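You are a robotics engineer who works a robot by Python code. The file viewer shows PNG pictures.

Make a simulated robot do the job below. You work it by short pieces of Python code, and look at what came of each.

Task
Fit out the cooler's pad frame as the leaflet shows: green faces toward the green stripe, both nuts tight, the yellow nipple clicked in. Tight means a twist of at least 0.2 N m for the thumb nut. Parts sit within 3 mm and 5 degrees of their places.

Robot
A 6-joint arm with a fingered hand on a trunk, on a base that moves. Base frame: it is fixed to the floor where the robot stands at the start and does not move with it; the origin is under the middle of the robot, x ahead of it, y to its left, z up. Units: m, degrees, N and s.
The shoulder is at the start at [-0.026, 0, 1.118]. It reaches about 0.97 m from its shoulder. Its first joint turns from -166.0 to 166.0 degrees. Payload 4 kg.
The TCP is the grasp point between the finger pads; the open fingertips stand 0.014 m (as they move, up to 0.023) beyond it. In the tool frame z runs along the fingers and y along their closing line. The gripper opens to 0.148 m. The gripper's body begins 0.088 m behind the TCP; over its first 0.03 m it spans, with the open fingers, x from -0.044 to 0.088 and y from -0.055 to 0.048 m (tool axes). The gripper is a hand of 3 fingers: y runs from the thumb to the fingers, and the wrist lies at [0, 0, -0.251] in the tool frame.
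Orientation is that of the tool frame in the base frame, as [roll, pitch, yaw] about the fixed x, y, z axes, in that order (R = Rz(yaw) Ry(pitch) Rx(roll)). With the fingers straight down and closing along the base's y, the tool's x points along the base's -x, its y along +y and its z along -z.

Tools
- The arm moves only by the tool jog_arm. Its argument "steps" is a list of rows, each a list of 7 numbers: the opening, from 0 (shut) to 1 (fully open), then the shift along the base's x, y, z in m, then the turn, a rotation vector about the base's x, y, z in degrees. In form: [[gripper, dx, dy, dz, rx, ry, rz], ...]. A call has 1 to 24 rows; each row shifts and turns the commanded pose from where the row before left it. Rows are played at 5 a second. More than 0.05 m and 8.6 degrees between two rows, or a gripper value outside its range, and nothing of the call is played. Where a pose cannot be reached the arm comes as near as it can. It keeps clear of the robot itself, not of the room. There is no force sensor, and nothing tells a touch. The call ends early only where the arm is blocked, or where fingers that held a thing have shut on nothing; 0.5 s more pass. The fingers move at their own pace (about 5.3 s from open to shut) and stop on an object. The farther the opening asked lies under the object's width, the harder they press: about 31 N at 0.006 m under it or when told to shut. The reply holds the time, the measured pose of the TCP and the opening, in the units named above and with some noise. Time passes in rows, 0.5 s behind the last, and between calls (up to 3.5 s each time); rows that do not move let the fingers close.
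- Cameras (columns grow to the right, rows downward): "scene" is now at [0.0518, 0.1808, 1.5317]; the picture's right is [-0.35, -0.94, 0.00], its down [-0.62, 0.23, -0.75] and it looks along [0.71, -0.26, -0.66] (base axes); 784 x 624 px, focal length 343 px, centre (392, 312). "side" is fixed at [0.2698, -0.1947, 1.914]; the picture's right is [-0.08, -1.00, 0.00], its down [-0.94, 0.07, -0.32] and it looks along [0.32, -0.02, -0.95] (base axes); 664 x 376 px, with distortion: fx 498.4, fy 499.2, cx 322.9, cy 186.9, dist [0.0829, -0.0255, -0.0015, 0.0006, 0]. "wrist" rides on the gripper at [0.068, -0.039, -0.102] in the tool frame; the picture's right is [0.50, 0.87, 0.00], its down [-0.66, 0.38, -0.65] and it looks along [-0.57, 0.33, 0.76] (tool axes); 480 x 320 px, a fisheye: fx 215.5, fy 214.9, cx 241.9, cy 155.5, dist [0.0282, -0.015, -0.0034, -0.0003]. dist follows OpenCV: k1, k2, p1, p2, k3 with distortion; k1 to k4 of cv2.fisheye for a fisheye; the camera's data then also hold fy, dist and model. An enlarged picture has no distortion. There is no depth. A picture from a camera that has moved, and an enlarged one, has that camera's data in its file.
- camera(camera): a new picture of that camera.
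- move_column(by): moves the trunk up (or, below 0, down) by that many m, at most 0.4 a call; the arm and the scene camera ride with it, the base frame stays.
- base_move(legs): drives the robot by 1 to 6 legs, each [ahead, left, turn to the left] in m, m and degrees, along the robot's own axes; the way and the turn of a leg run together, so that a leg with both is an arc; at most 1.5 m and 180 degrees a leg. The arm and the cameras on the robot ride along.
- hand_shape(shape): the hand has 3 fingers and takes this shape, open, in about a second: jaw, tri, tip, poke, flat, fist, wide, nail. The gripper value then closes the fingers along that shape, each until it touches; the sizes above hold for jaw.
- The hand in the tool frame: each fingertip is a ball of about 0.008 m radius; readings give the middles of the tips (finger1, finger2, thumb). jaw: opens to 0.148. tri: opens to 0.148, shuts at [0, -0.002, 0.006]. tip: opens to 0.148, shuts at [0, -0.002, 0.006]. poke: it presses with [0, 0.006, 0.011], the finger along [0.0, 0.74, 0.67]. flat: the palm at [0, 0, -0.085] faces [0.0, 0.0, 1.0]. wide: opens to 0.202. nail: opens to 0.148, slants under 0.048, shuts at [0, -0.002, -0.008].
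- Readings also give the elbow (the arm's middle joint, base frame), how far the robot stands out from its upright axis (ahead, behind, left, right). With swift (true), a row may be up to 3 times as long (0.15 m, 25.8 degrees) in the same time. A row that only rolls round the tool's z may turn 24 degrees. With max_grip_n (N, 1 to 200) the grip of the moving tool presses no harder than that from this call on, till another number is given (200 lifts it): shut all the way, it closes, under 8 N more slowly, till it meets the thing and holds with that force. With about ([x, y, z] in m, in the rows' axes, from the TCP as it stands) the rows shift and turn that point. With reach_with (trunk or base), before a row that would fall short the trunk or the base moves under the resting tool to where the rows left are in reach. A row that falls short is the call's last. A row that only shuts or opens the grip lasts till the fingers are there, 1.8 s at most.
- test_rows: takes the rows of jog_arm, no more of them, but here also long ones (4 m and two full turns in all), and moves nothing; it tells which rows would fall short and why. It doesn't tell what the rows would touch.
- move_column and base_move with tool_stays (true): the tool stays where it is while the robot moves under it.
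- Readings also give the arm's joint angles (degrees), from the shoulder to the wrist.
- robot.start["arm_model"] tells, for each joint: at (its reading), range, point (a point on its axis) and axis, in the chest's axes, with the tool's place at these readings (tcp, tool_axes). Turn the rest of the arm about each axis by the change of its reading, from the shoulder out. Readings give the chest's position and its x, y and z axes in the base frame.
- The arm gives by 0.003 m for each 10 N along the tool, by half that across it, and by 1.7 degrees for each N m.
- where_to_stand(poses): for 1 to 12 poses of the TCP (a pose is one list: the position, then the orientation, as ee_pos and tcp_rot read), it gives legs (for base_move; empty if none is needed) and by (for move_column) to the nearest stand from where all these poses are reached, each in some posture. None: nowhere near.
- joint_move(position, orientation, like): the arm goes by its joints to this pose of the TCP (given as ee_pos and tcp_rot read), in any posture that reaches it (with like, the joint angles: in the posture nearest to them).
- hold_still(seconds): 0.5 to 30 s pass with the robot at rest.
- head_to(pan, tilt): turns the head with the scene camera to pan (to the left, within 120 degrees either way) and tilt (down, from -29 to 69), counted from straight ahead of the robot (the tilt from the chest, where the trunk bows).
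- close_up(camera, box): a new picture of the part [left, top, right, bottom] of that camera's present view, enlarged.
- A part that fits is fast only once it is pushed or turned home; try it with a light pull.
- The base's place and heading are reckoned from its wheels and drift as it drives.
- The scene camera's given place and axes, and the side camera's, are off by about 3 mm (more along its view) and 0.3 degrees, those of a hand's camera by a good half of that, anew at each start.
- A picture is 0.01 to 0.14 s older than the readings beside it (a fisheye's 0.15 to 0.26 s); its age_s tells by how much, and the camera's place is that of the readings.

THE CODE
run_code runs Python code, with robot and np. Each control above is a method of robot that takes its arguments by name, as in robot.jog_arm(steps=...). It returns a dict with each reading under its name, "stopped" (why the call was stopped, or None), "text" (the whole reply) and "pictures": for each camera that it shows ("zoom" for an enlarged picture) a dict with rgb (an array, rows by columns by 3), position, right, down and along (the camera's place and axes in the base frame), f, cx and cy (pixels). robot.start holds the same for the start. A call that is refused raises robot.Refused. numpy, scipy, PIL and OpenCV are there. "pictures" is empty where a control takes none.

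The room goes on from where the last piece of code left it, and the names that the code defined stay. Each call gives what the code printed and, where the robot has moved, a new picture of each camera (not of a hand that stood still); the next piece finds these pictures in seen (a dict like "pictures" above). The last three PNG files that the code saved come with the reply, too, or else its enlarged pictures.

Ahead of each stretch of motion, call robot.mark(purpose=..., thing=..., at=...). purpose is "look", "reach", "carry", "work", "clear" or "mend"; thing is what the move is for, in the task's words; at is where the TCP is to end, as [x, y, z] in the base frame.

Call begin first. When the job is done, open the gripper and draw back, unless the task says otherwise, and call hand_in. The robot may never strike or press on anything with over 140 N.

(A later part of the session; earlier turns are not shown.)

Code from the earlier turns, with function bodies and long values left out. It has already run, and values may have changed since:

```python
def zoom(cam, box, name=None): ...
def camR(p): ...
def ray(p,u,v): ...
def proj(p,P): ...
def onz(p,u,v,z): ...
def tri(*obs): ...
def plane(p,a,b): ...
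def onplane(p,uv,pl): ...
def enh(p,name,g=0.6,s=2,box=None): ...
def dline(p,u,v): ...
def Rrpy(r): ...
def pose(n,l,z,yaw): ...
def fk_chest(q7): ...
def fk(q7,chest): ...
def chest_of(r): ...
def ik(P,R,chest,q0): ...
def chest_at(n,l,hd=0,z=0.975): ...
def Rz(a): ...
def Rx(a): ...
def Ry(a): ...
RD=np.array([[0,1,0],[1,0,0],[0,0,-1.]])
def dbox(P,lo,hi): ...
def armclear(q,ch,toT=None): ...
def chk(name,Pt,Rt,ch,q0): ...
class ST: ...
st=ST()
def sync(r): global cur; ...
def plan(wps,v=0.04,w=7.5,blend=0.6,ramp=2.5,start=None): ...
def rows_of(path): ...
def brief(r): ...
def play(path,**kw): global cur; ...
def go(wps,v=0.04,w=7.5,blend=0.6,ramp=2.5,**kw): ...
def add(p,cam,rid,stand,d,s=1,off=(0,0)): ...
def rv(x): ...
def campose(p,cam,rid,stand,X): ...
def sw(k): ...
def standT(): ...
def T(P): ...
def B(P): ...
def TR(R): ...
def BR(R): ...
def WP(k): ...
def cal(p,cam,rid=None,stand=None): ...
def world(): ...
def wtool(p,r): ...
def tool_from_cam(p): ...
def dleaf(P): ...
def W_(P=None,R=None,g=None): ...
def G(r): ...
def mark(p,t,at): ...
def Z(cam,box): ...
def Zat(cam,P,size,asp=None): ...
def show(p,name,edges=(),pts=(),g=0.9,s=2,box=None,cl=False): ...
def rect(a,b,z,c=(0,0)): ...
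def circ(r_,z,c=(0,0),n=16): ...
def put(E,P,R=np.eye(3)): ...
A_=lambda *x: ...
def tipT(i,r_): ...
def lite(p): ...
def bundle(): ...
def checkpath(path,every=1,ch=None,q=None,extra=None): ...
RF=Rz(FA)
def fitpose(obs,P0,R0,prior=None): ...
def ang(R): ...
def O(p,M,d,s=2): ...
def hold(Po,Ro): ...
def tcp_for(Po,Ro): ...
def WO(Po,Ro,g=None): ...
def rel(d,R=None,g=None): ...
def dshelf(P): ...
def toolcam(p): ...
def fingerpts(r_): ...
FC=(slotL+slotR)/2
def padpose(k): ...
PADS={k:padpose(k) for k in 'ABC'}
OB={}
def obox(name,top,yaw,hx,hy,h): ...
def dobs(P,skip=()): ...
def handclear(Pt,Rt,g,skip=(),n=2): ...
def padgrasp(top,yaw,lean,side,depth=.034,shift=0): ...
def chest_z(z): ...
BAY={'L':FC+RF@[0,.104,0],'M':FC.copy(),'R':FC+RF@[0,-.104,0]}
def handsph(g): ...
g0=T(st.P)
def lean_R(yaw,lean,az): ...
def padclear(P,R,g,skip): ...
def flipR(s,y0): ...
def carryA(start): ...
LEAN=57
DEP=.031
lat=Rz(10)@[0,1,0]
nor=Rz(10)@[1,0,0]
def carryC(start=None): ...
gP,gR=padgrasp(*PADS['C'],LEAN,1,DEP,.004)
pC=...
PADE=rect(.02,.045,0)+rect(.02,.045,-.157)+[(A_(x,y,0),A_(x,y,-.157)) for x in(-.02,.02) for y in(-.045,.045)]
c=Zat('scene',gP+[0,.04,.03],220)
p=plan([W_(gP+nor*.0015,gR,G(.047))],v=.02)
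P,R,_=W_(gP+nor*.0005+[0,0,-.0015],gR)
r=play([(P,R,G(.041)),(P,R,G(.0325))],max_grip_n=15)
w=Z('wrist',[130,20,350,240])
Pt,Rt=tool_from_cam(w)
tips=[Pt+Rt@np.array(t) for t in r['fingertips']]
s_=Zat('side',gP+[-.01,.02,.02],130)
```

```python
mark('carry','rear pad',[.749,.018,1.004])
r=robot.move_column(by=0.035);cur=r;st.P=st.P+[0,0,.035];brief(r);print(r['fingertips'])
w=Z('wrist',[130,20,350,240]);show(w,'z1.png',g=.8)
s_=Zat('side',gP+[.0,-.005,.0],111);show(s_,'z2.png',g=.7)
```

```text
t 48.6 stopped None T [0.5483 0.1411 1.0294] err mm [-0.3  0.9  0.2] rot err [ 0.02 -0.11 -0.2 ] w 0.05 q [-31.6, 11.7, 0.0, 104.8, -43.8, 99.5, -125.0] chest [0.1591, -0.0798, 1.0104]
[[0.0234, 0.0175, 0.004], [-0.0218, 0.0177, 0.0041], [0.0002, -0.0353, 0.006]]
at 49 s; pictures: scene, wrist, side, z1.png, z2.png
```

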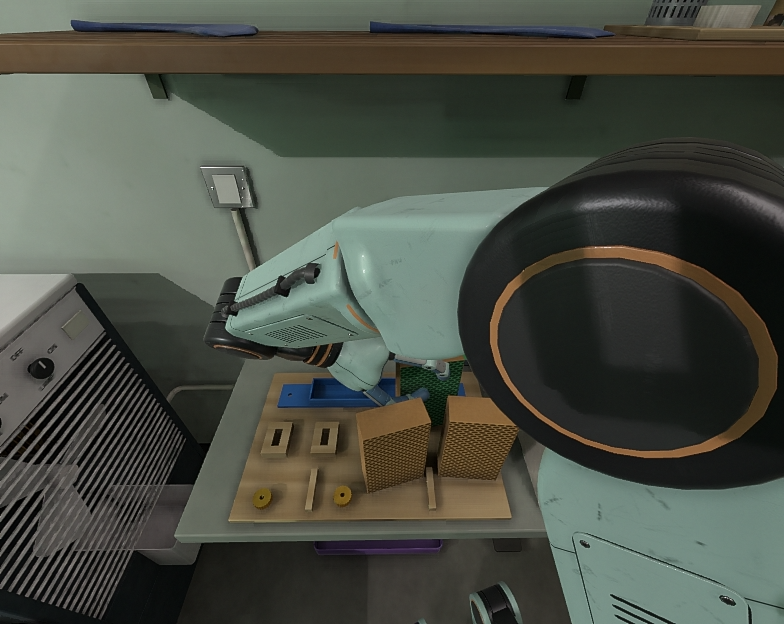

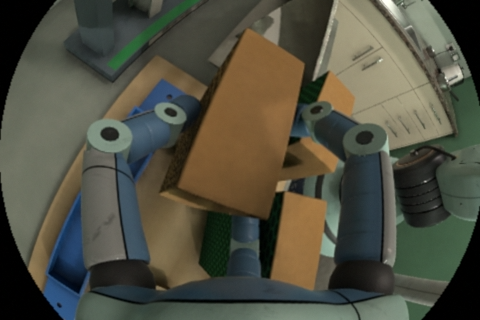

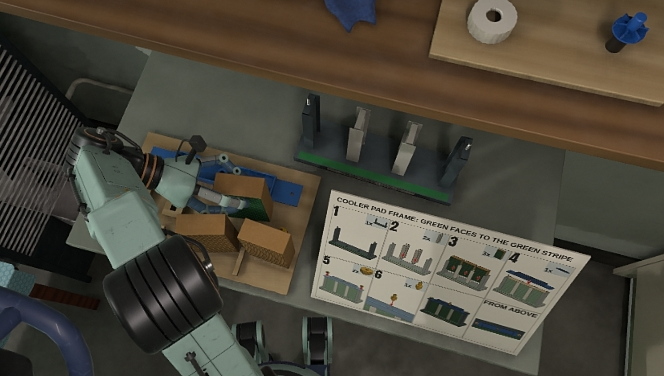

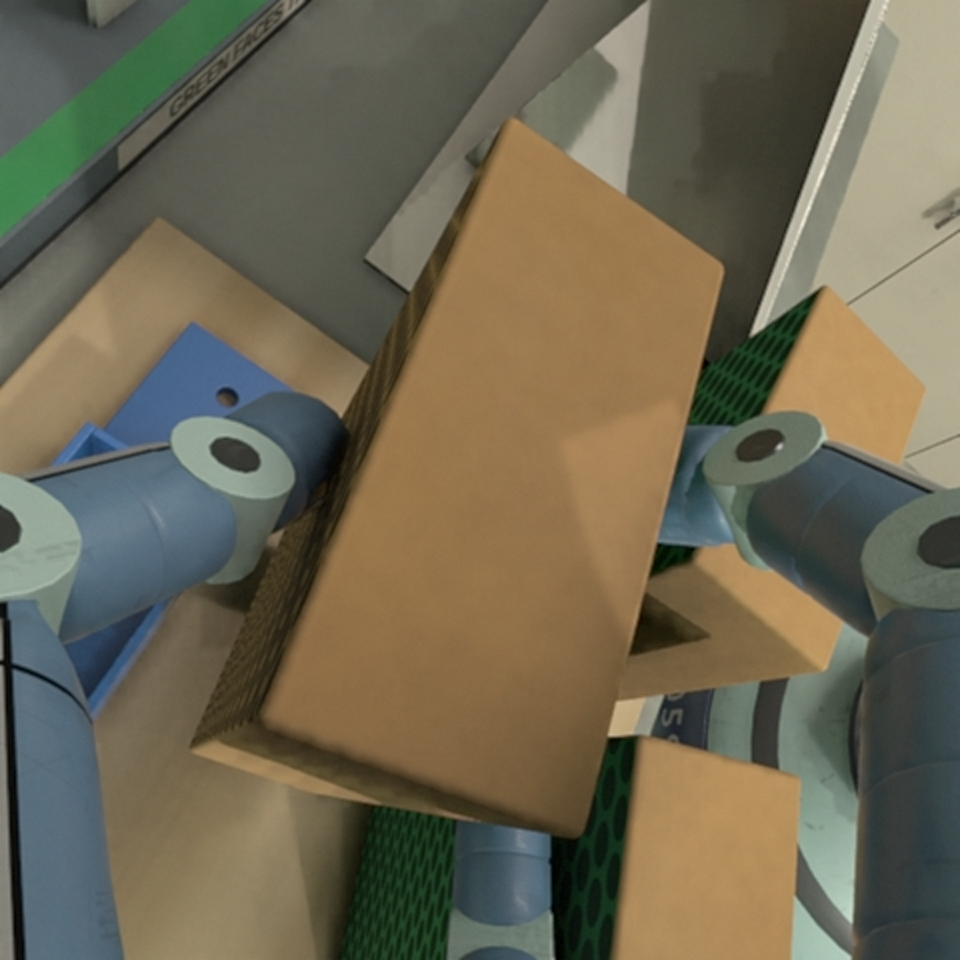

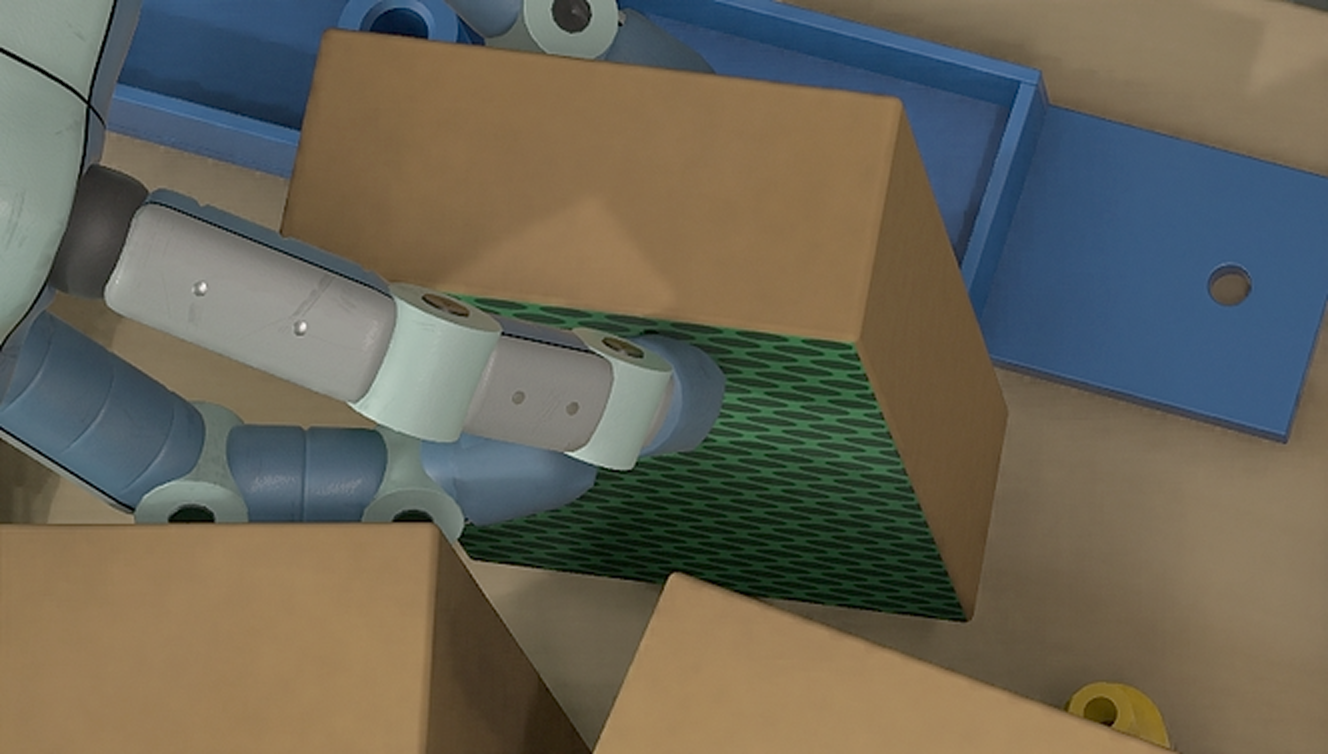

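```python
a_,b_,h_=.0196,.0446,.157
PM={'FL':(-a_,b_,0),'FR':(-a_,-b_,0),'BL':(a_,b_,0),'BR':(a_,-b_,0),'bFL':(-a_,b_,-h_),'bFR':(-a_,-b_,-h_),'bBL':(a_,b_,-h_),'bBR':(a_,-b_,-h_)}
ow=O(w,PM,{'BR':(511,116),'FR':(725,265),'FL':(582,839),'BL':(258,722),'bBL':(191,749)})
os_=O(s_,PM,{'BL':(325,29),'BR':(901,99),'FR':(858,345),'bFR':(972,622),'bBR':(1008,412),'bFL':(467,557)})
for ob in(ow,os_,ow+os_):
    Po,Ro=fitpose(ob,PADS['C'][0]+[0,0,.035],Rz(9));print(Po,ang(Ro),Po+Ro@[0,0,-h_])
hold(Po,Ro);OB.pop('C')
ZH=.8782+.16+.157+.005
p=plan([WO(Po+[.003,0,.022],Rz(9)),WO([.60,.11,1.115],Rz(7)),WO([.66,.05,1.165],Rz(2)),WO([.703,.017,1.202],RF),WO([*BAY['L'][:2],ZH],RF)],v=.03,blend=.35)
checkpath(p,1,extra=lambda P,R,g:padclear(P,R,G(.036),()))
print(robot.test_rows(steps=rows_of(p))['text'])
```

```text
res mm [0.2 0.2 0.2 0.1 0. ]
[0.5581 0.1386 1.0617] [-0.87  0.4   8.83] [0.5572 0.1361 0.9047]
res mm [0.1 0.3 0.2 0.3 0.4 0.3]
[0.5579 0.1389 1.0614] [-0.6   0.44  8.23] [0.5568 0.1372 0.9044]
res mm [0.3 0.7 0.2 0.1 0.7 0.2 0.4 0.4 0.2 0.5 0.5]
[0.558  0.1387 1.0619] [-0.61  0.52  8.38] [0.5567 0.1369 0.905 ]
0 [0.55  0.14  1.035] [ -32.   11.  104.  -44.  100. -126.] ok [0.16, 0.206, 0.284] hand 0.192 pad-A:26 A/f12:3
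1 [0.554 0.138 1.05 ] [ -31.   10.  103.  -45.  101. -128.] ok [0.151, 0.196, 0.286] hand 0.176 pad-A:31 A/f12:8
2 [0.571 0.127 1.066] [ -29.    9.  101.  -46.  102. -131.] ok [0.131, 0.175, 0.28] hand 0.158 pad-A:46 A/f11:24
3 [0.59  0.112 1.082] [ -25.    9.   98.  -47.  102. -135.] ok [0.109, 0.152, 0.273] hand 0.143 pad-A:65 A/f11:47
4 [0.608 0.095 1.096] [ -22.    9.   95.  -48.  102. -138.] ok [0.088, 0.13, 0.266] hand 0.128 pad-leaf:74 B/f11:69
5 [0.626 0.078 1.111] [ -18.    9.   92.  -49.  103. -142.] ok [0.068, 0.108, 0.259] hand 0.114 pad-leaf:63 leaf/f00:76
6 [0.643 0.061 1.126] [ -15.   10.   88.  -50.  103. -145.] ok [0.049, 0.086, 0.254] hand 0.099 pad-leaf:60 leaf/f00:71
7 [0.661 0.045 1.141] [ -12.   11.   84.  -51.  104. -149.] ok [0.031, 0.066, 0.246] hand 0.084 pad-postL:47 leaf/f00:77
8 [0.68  0.031 1.157] [  -9.   13.   78.  -52.  105. -153.] ok [0.015, 0.048, 0.239] hand 0.068 pad-divL:26 shelf/j6:67
9 [0.702 0.021 1.168] [  -6.   16.   71.  -52.  106. -157.] ok [0.006, 0.038, 0.232] hand 0.057 pad-divL:7 shelf/j6:56
10 [0.728 0.019 1.168] [  -5.   20.   64.  -53.  107. -160.] ok [0.009, 0.04, 0.221] hand 0.057 pad-studL:4 shelf/j6:56
11 [0.745 0.018 1.168] [  -4.   23.   59.  -54.  107. -162.] ok [0.013, 0.044, 0.213] hand 0.057 pad-divL:5 shelf/j6:57
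12 [0.751 0.018 1.167] [  -4.   24.   57.  -54.  108. -163.] ok [0.014, 0.046, 0.209] hand 0.057 pad-studL:5 shelf/j6:57
every row is in reach
fingertips at the last pose, as now bent (base frame): [[0.691, -0.251, 1.185], [0.7, -0.228, 1.147], [0.744, -0.259, 1.165]]
at 49 s; pictures: scene, wrist, side
```

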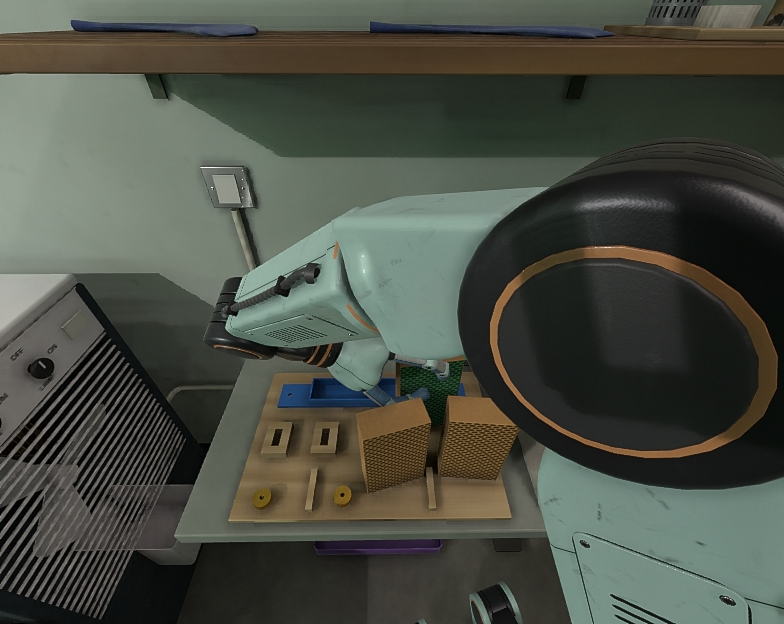

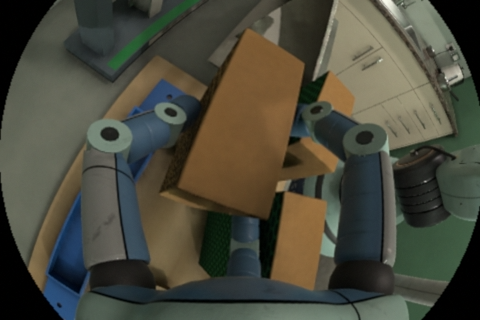

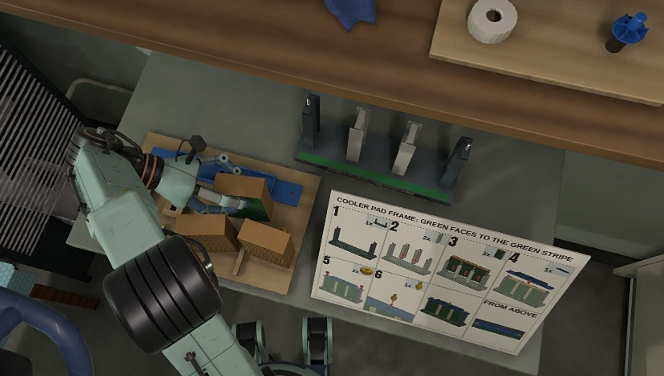

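```python
p=plan([WO(Po+[.003,0,.022],Rz(9)),WO([.60,.11,1.115],Rz(7)),WO([.66,.05,1.165],Rz(2)@Rx(-1.5)),WO([.703,.018,1.202],RF@Rx(-2))],v=.03,blend=.35)
checkpath(p[-3:],1,extra=lambda P,R,g:padclear(P,R,G(.036),()))
r=play(p);print(r['fingertips'])
def objnow(): Pc,Rc=T(st.P),TR(st.R);return Pc+Rc@st.hP,Rc@st.hR
w=Z('wrist',[130,20,350,240]);show(w,'z1.png',put(PADE,*objnow()),g=.8)
c=Zat('scene',[.72,.02,1.12],190);show(c,'z2.png',put(PADE,*objnow()),g=.7,s=1.5)
```

```text
0 [0.679 0.031 1.156] [  -9.   14.   78.  -53.  106. -153.] ok [0.021, 0.055, 0.238] hand 0.07 pad-divL:27 shelf/j6:74
1 [0.691 0.023 1.166] [  -8.   15.   75.  -54.  107. -155.] ok [0.014, 0.047, 0.234] hand 0.061 pad-postL:17 shelf/j6:64
2 [0.694 0.02  1.169] [  -7.   15.   73.  -54.  107. -156.] ok [0.011, 0.044, 0.232] hand 0.057 pad-postL:14 shelf/j6:61
t 51.4 stopped None T [0.6934 0.0195 1.1704] err mm [-0.9 -0.8  1.3] rot err [-0.07 -0.36  0.12] w 0.0498 q [-7.4, 15.2, 0.0, 73.7, -54.0, 106.9, -155.4] chest [0.1592, -0.0798, 1.0104]
[[0.0245, 0.018, 0.0043], [-0.0229, 0.0175, 0.0049], [0.0002, -0.0353, 0.006]]
at 51 s; pictures: scene, wrist, side, z1.png, z2.png
```

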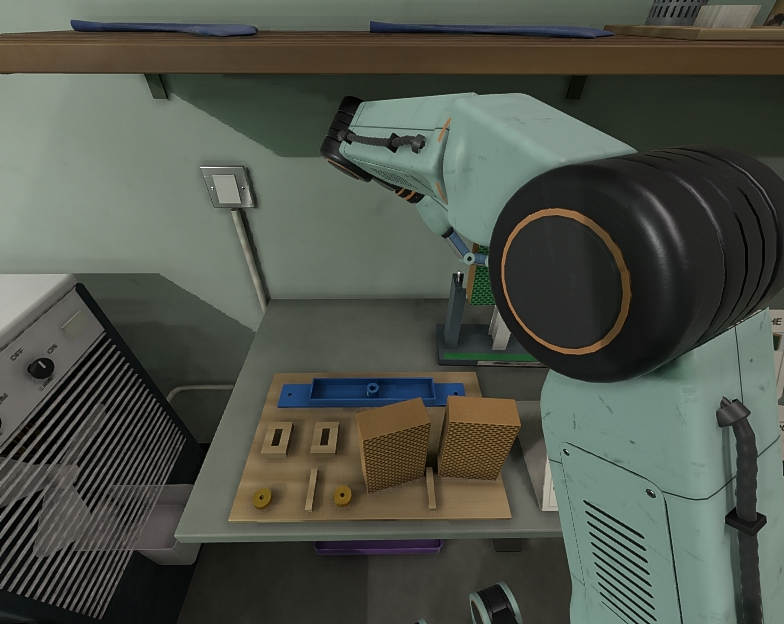

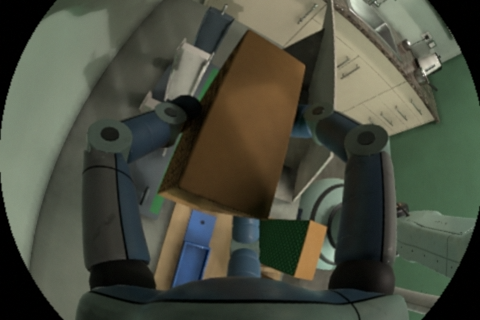

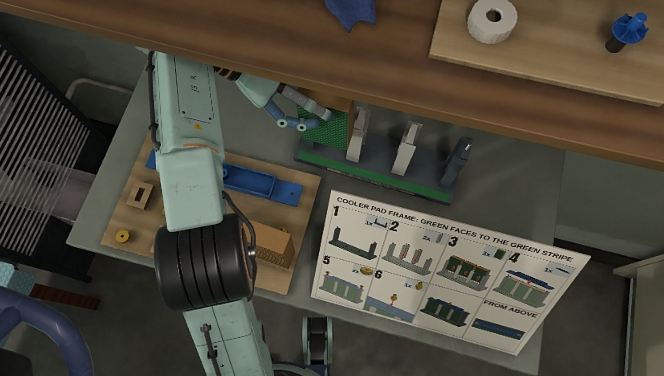

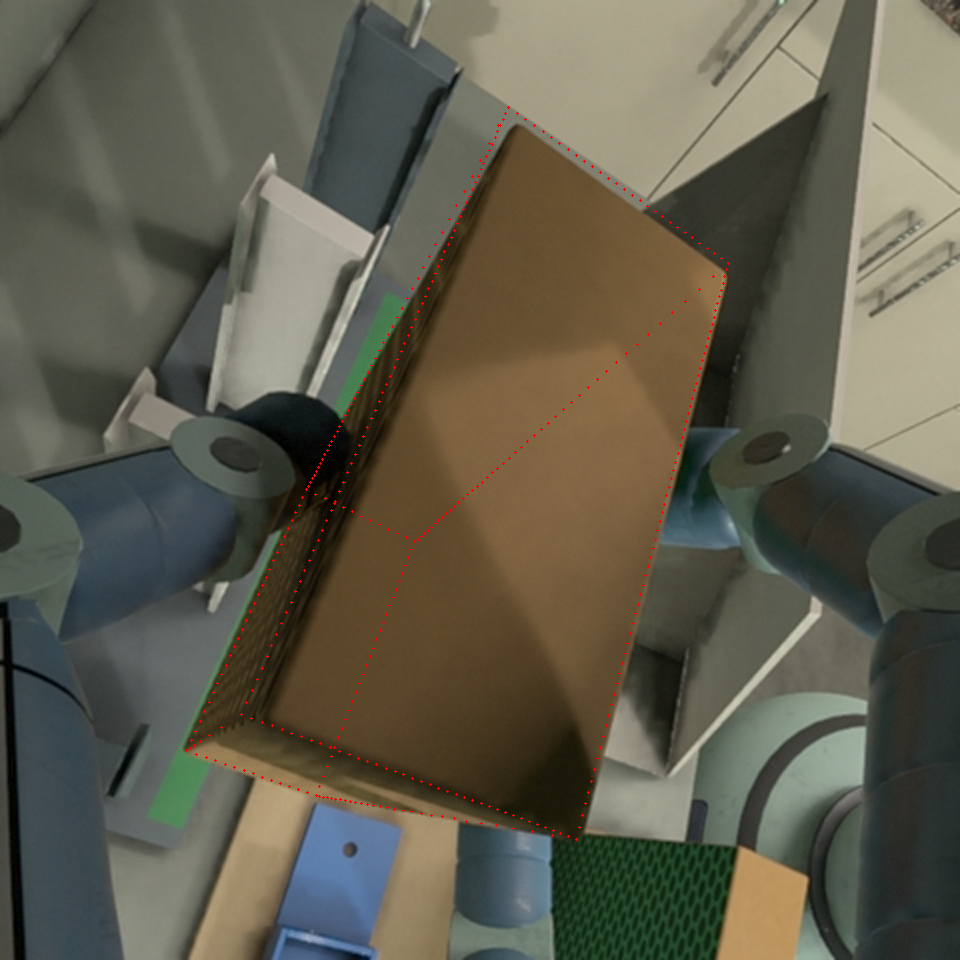

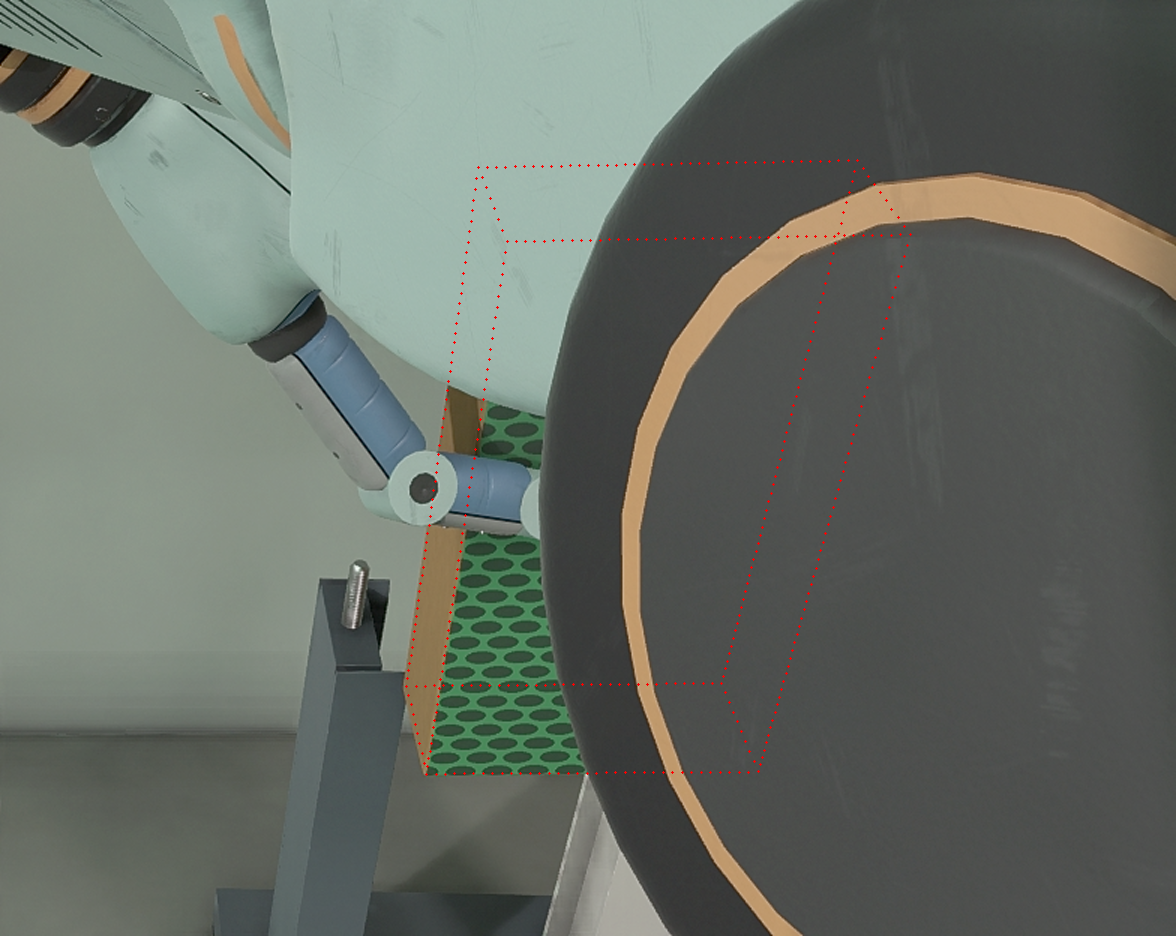

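```python
r=go([WO([*BAY['L'][:2],ZH-.001],RF)],v=.018,ramp=2)
def bayviews(bay):
    top=BAY[bay]+[0,0,.16]
    s_=Zat('side',top+[-.01,0,0],111);show(s_,'z1.png',put(PADE[4:8],*objnow()),g=.6)
    c=Zat('scene',top,130);show(c,'z2.png',put(PADE[4:8],*objnow()),g=.6,s=2.5,box=(140,130,644,480))
    return s_,c
s_,c=bayviews('L')
w=Z('wrist',[125,110,235,230]);show(w,'z3.png',g=.6)
```

```text
t 52.9 stopped None T [0.7505 0.0173 1.1669] err mm [-0.1 -0.4  0.5] rot err [ 0.34  0.02 -0.17] w 0.0495 q [-3.8, 24.4, 0.0, 57.4, -53.8, 107.7, -163.0] chest [0.1591, -0.0798, 1.0104]
at 53 s; pictures: scene, wrist, side, z1.png, z2.png, z3.png
```

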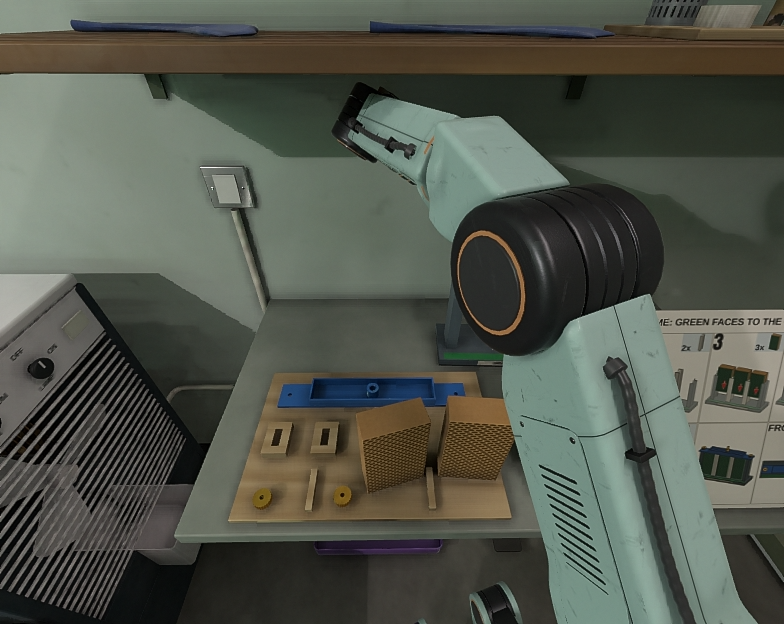

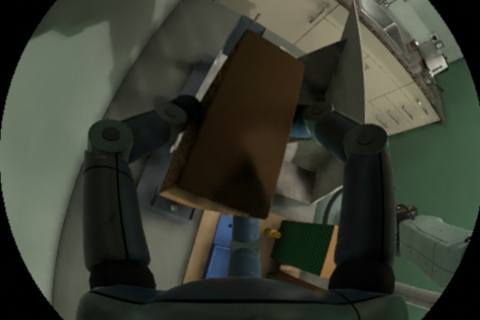

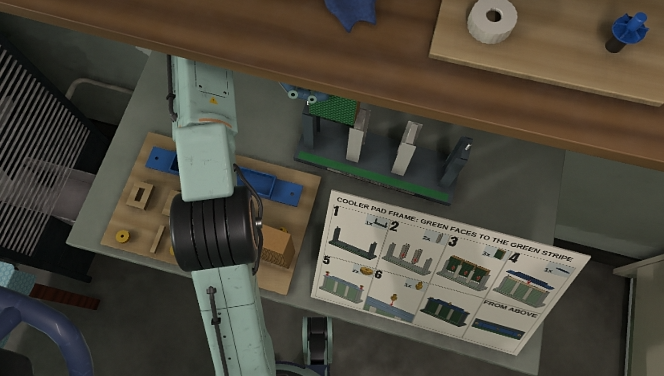

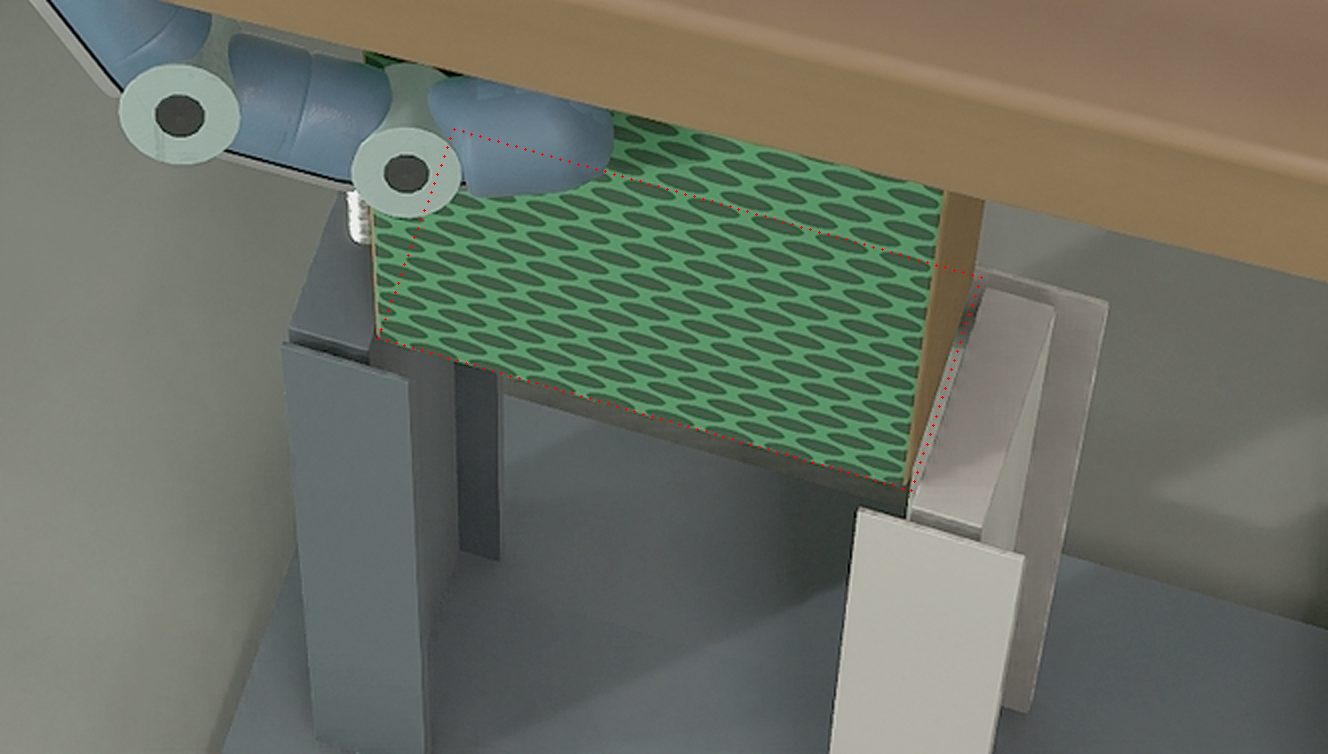

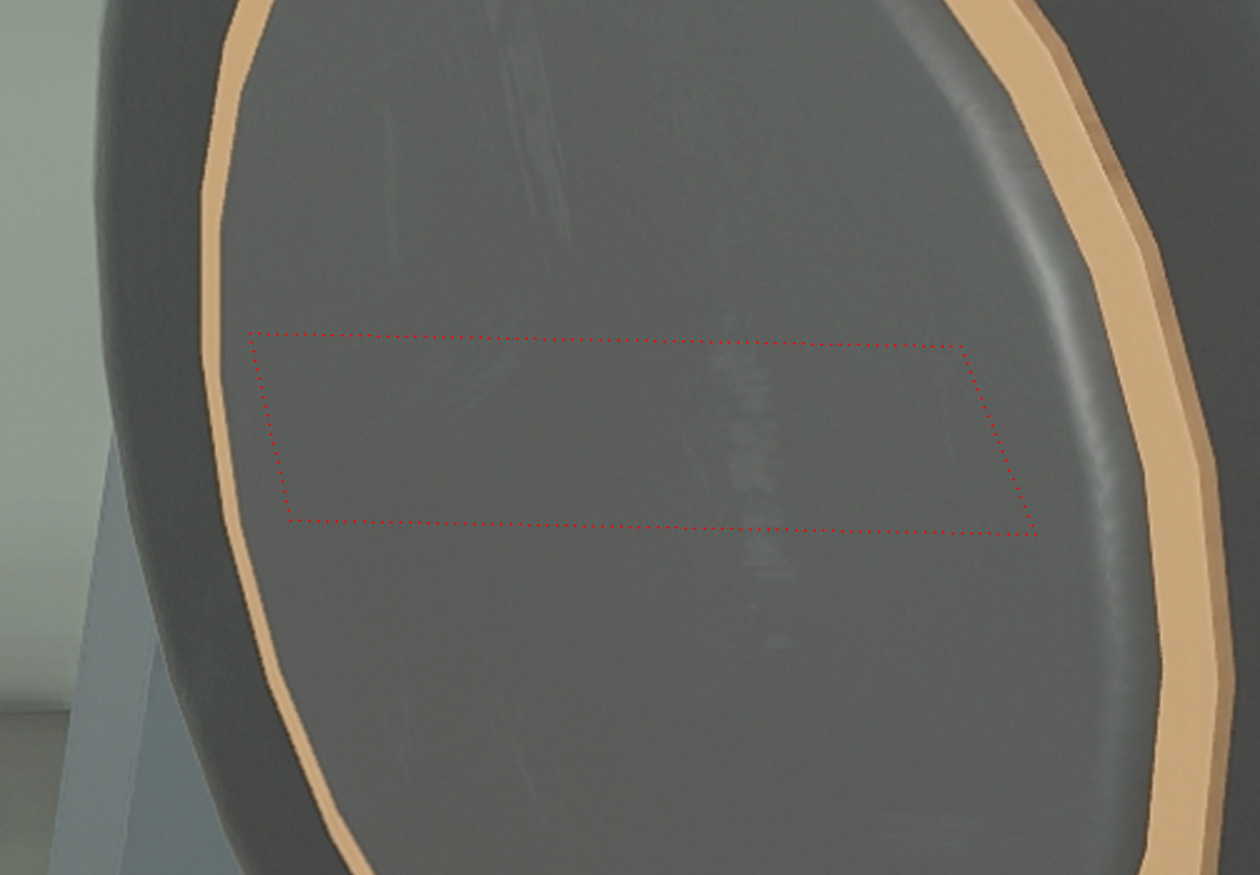

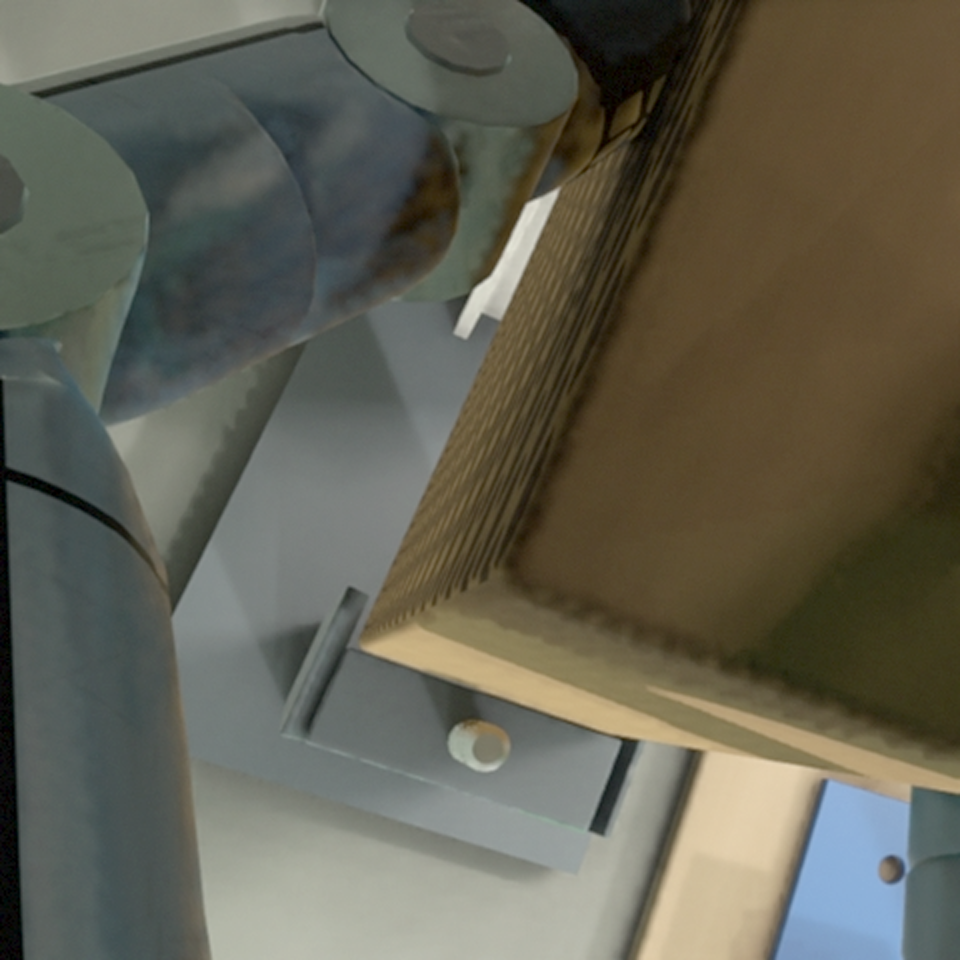

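```python
def FR_(P): return ((np.array(P)-FC)@RF*1000).round(1)
print('post web',FR_(onz(s_,371/2,351/2,1.0385)),'div web',FR_(onz(s_,912/2,509/2,1.0385)),'pad',FR_(onz(s_,377/2,337/2,1.0425)),FR_(onz(s_,906/2,487/2,1.0425)))
print('wrist: web',FR_(onz(w,349/2,646/2,1.0385)),FR_(onz(w,621/2,739/2,1.0385)),'pad',FR_(onz(w,359/2,648/2,1.0425)))
r=go([rel([.0003,-.0009,-.001]),rel([.0003,-.0009,-.012])],v=.004,ramp=1,blend=.2)
s_,c=bayviews('L')
w=Z('wrist',[125,110,235,230]);show(w,'z2.png',g=.6)
import os;os.remove('z3.png')
```

```text
post web [-20.8 150.1 160.3] div web [-21.3  58.3 160.3] pad [-20.  149.2 164.3] [-19.8  60.  164.3]
wrist: web [ 20.3 149.7 160.3] [-21.6 149.7 160.3] pad [ 19.1 149.7 164.3]
t 54.1 stopped None T [0.7514 0.0174 1.1559] err mm [0.4 0.6 1.5] rot err [ 0.24 -0.03 -0.09] w 0.0506 q [-3.6, 24.4, 0.0, 59.5, -53.4, 106.3, -161.4] chest [0.1591, -0.0798, 1.0104]
at 54 s; pictures: scene, wrist, side, z1.png, z2.png
```

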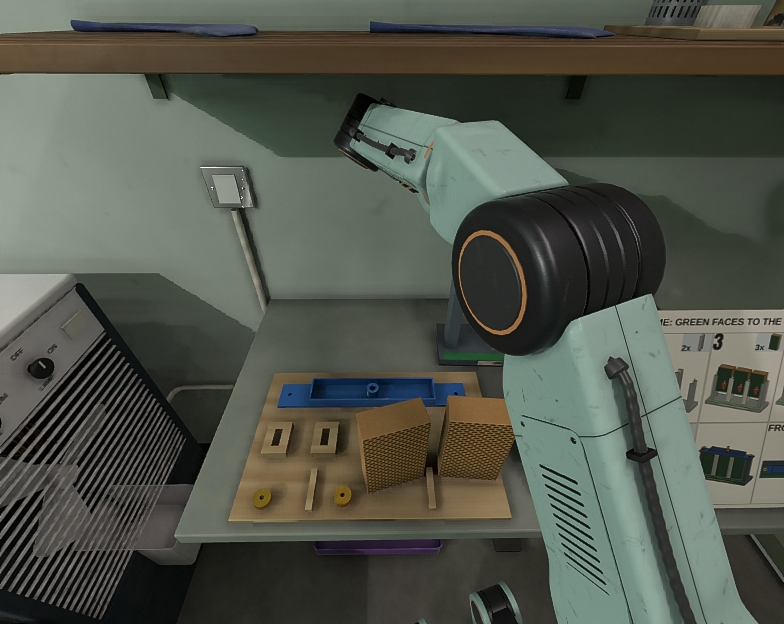

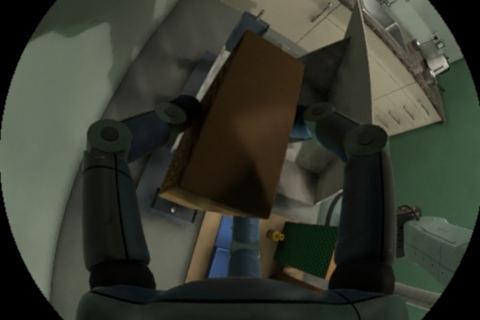

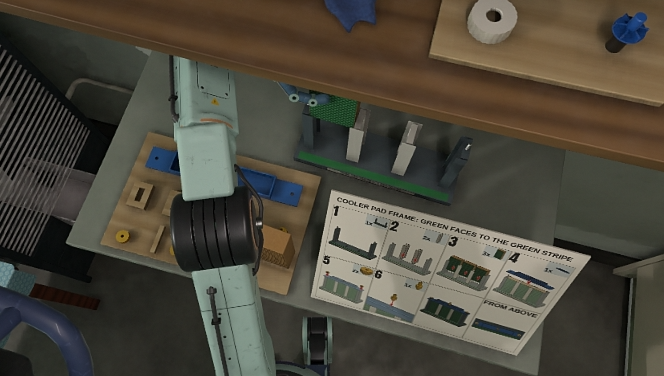

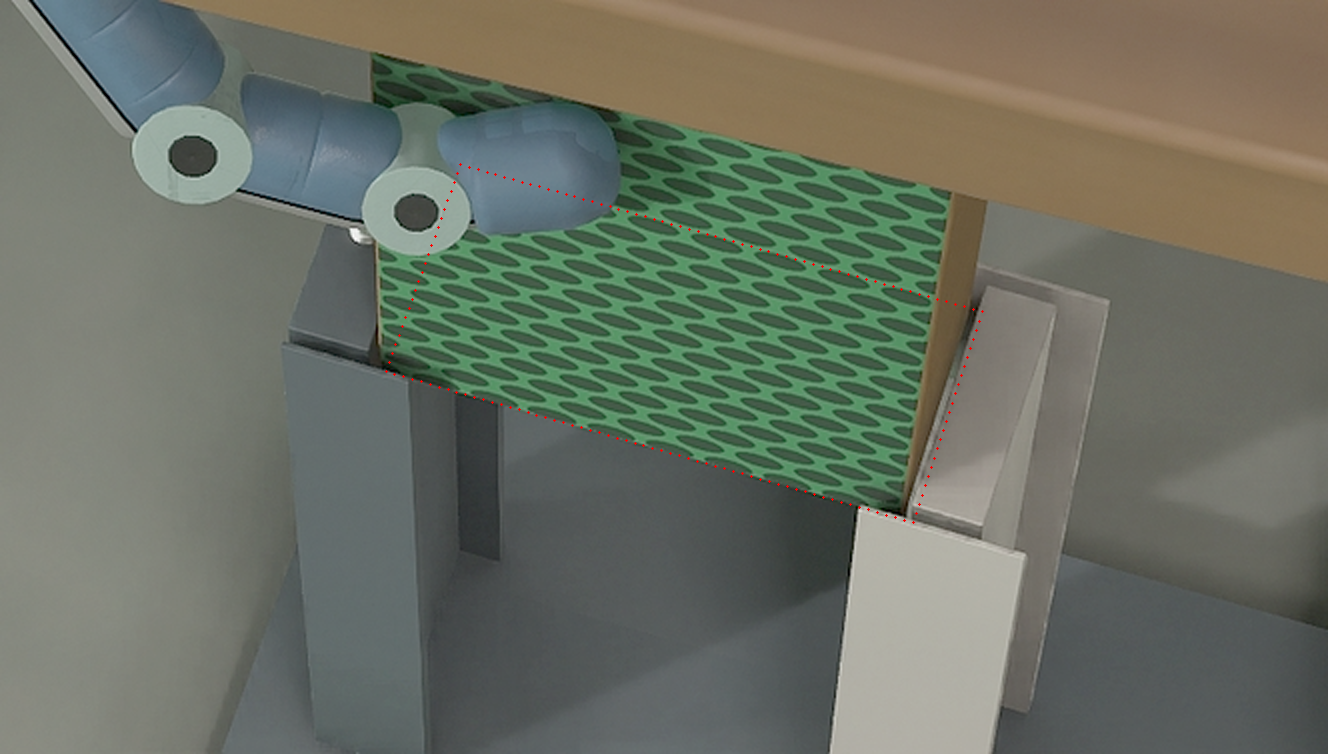

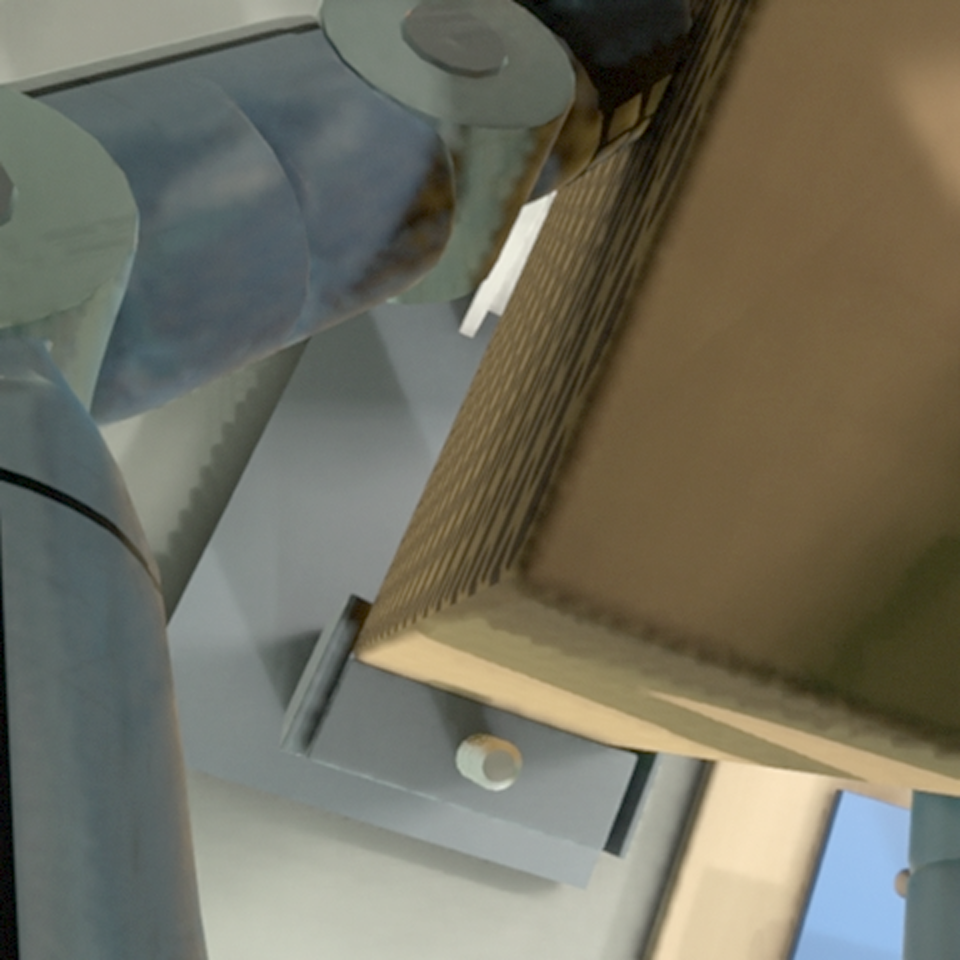

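```python
mark('work','rear pad',T(st.P)+[0,0,-.152])
r=go([rel([0,0,-.122])],v=.012,ramp=3);print(objnow()[0],r['fingertips'])
s_=Zat('side',BAY['L']+[-.01,0.01,.12],130);show(s_,'z1.png',put(PADE[:8],*objnow()),g=.6)
w=Z('wrist',[120,20,360,270]);show(w,'z2.png',g=.6)
```

```text
t 57.2 stopped None T [0.7517 0.0163 1.0315] err mm [ 0.7 -0.5 -0.9] rot err [ 0.24 -0.03 -0.09] w 0.0483 q [-3.4, 27.5, 0.0, 74.6, -50.7, 94.9, -147.0] chest [0.1591, -0.0798, 1.0104]
[0.7596 0.0133 1.0652] [[0.0245, 0.018, 0.0043], [-0.0237, 0.0176, 0.0048], [0.0002, -0.0348, 0.0072]]
at 57 s; pictures: scene, wrist, side, z1.png, z2.png
```

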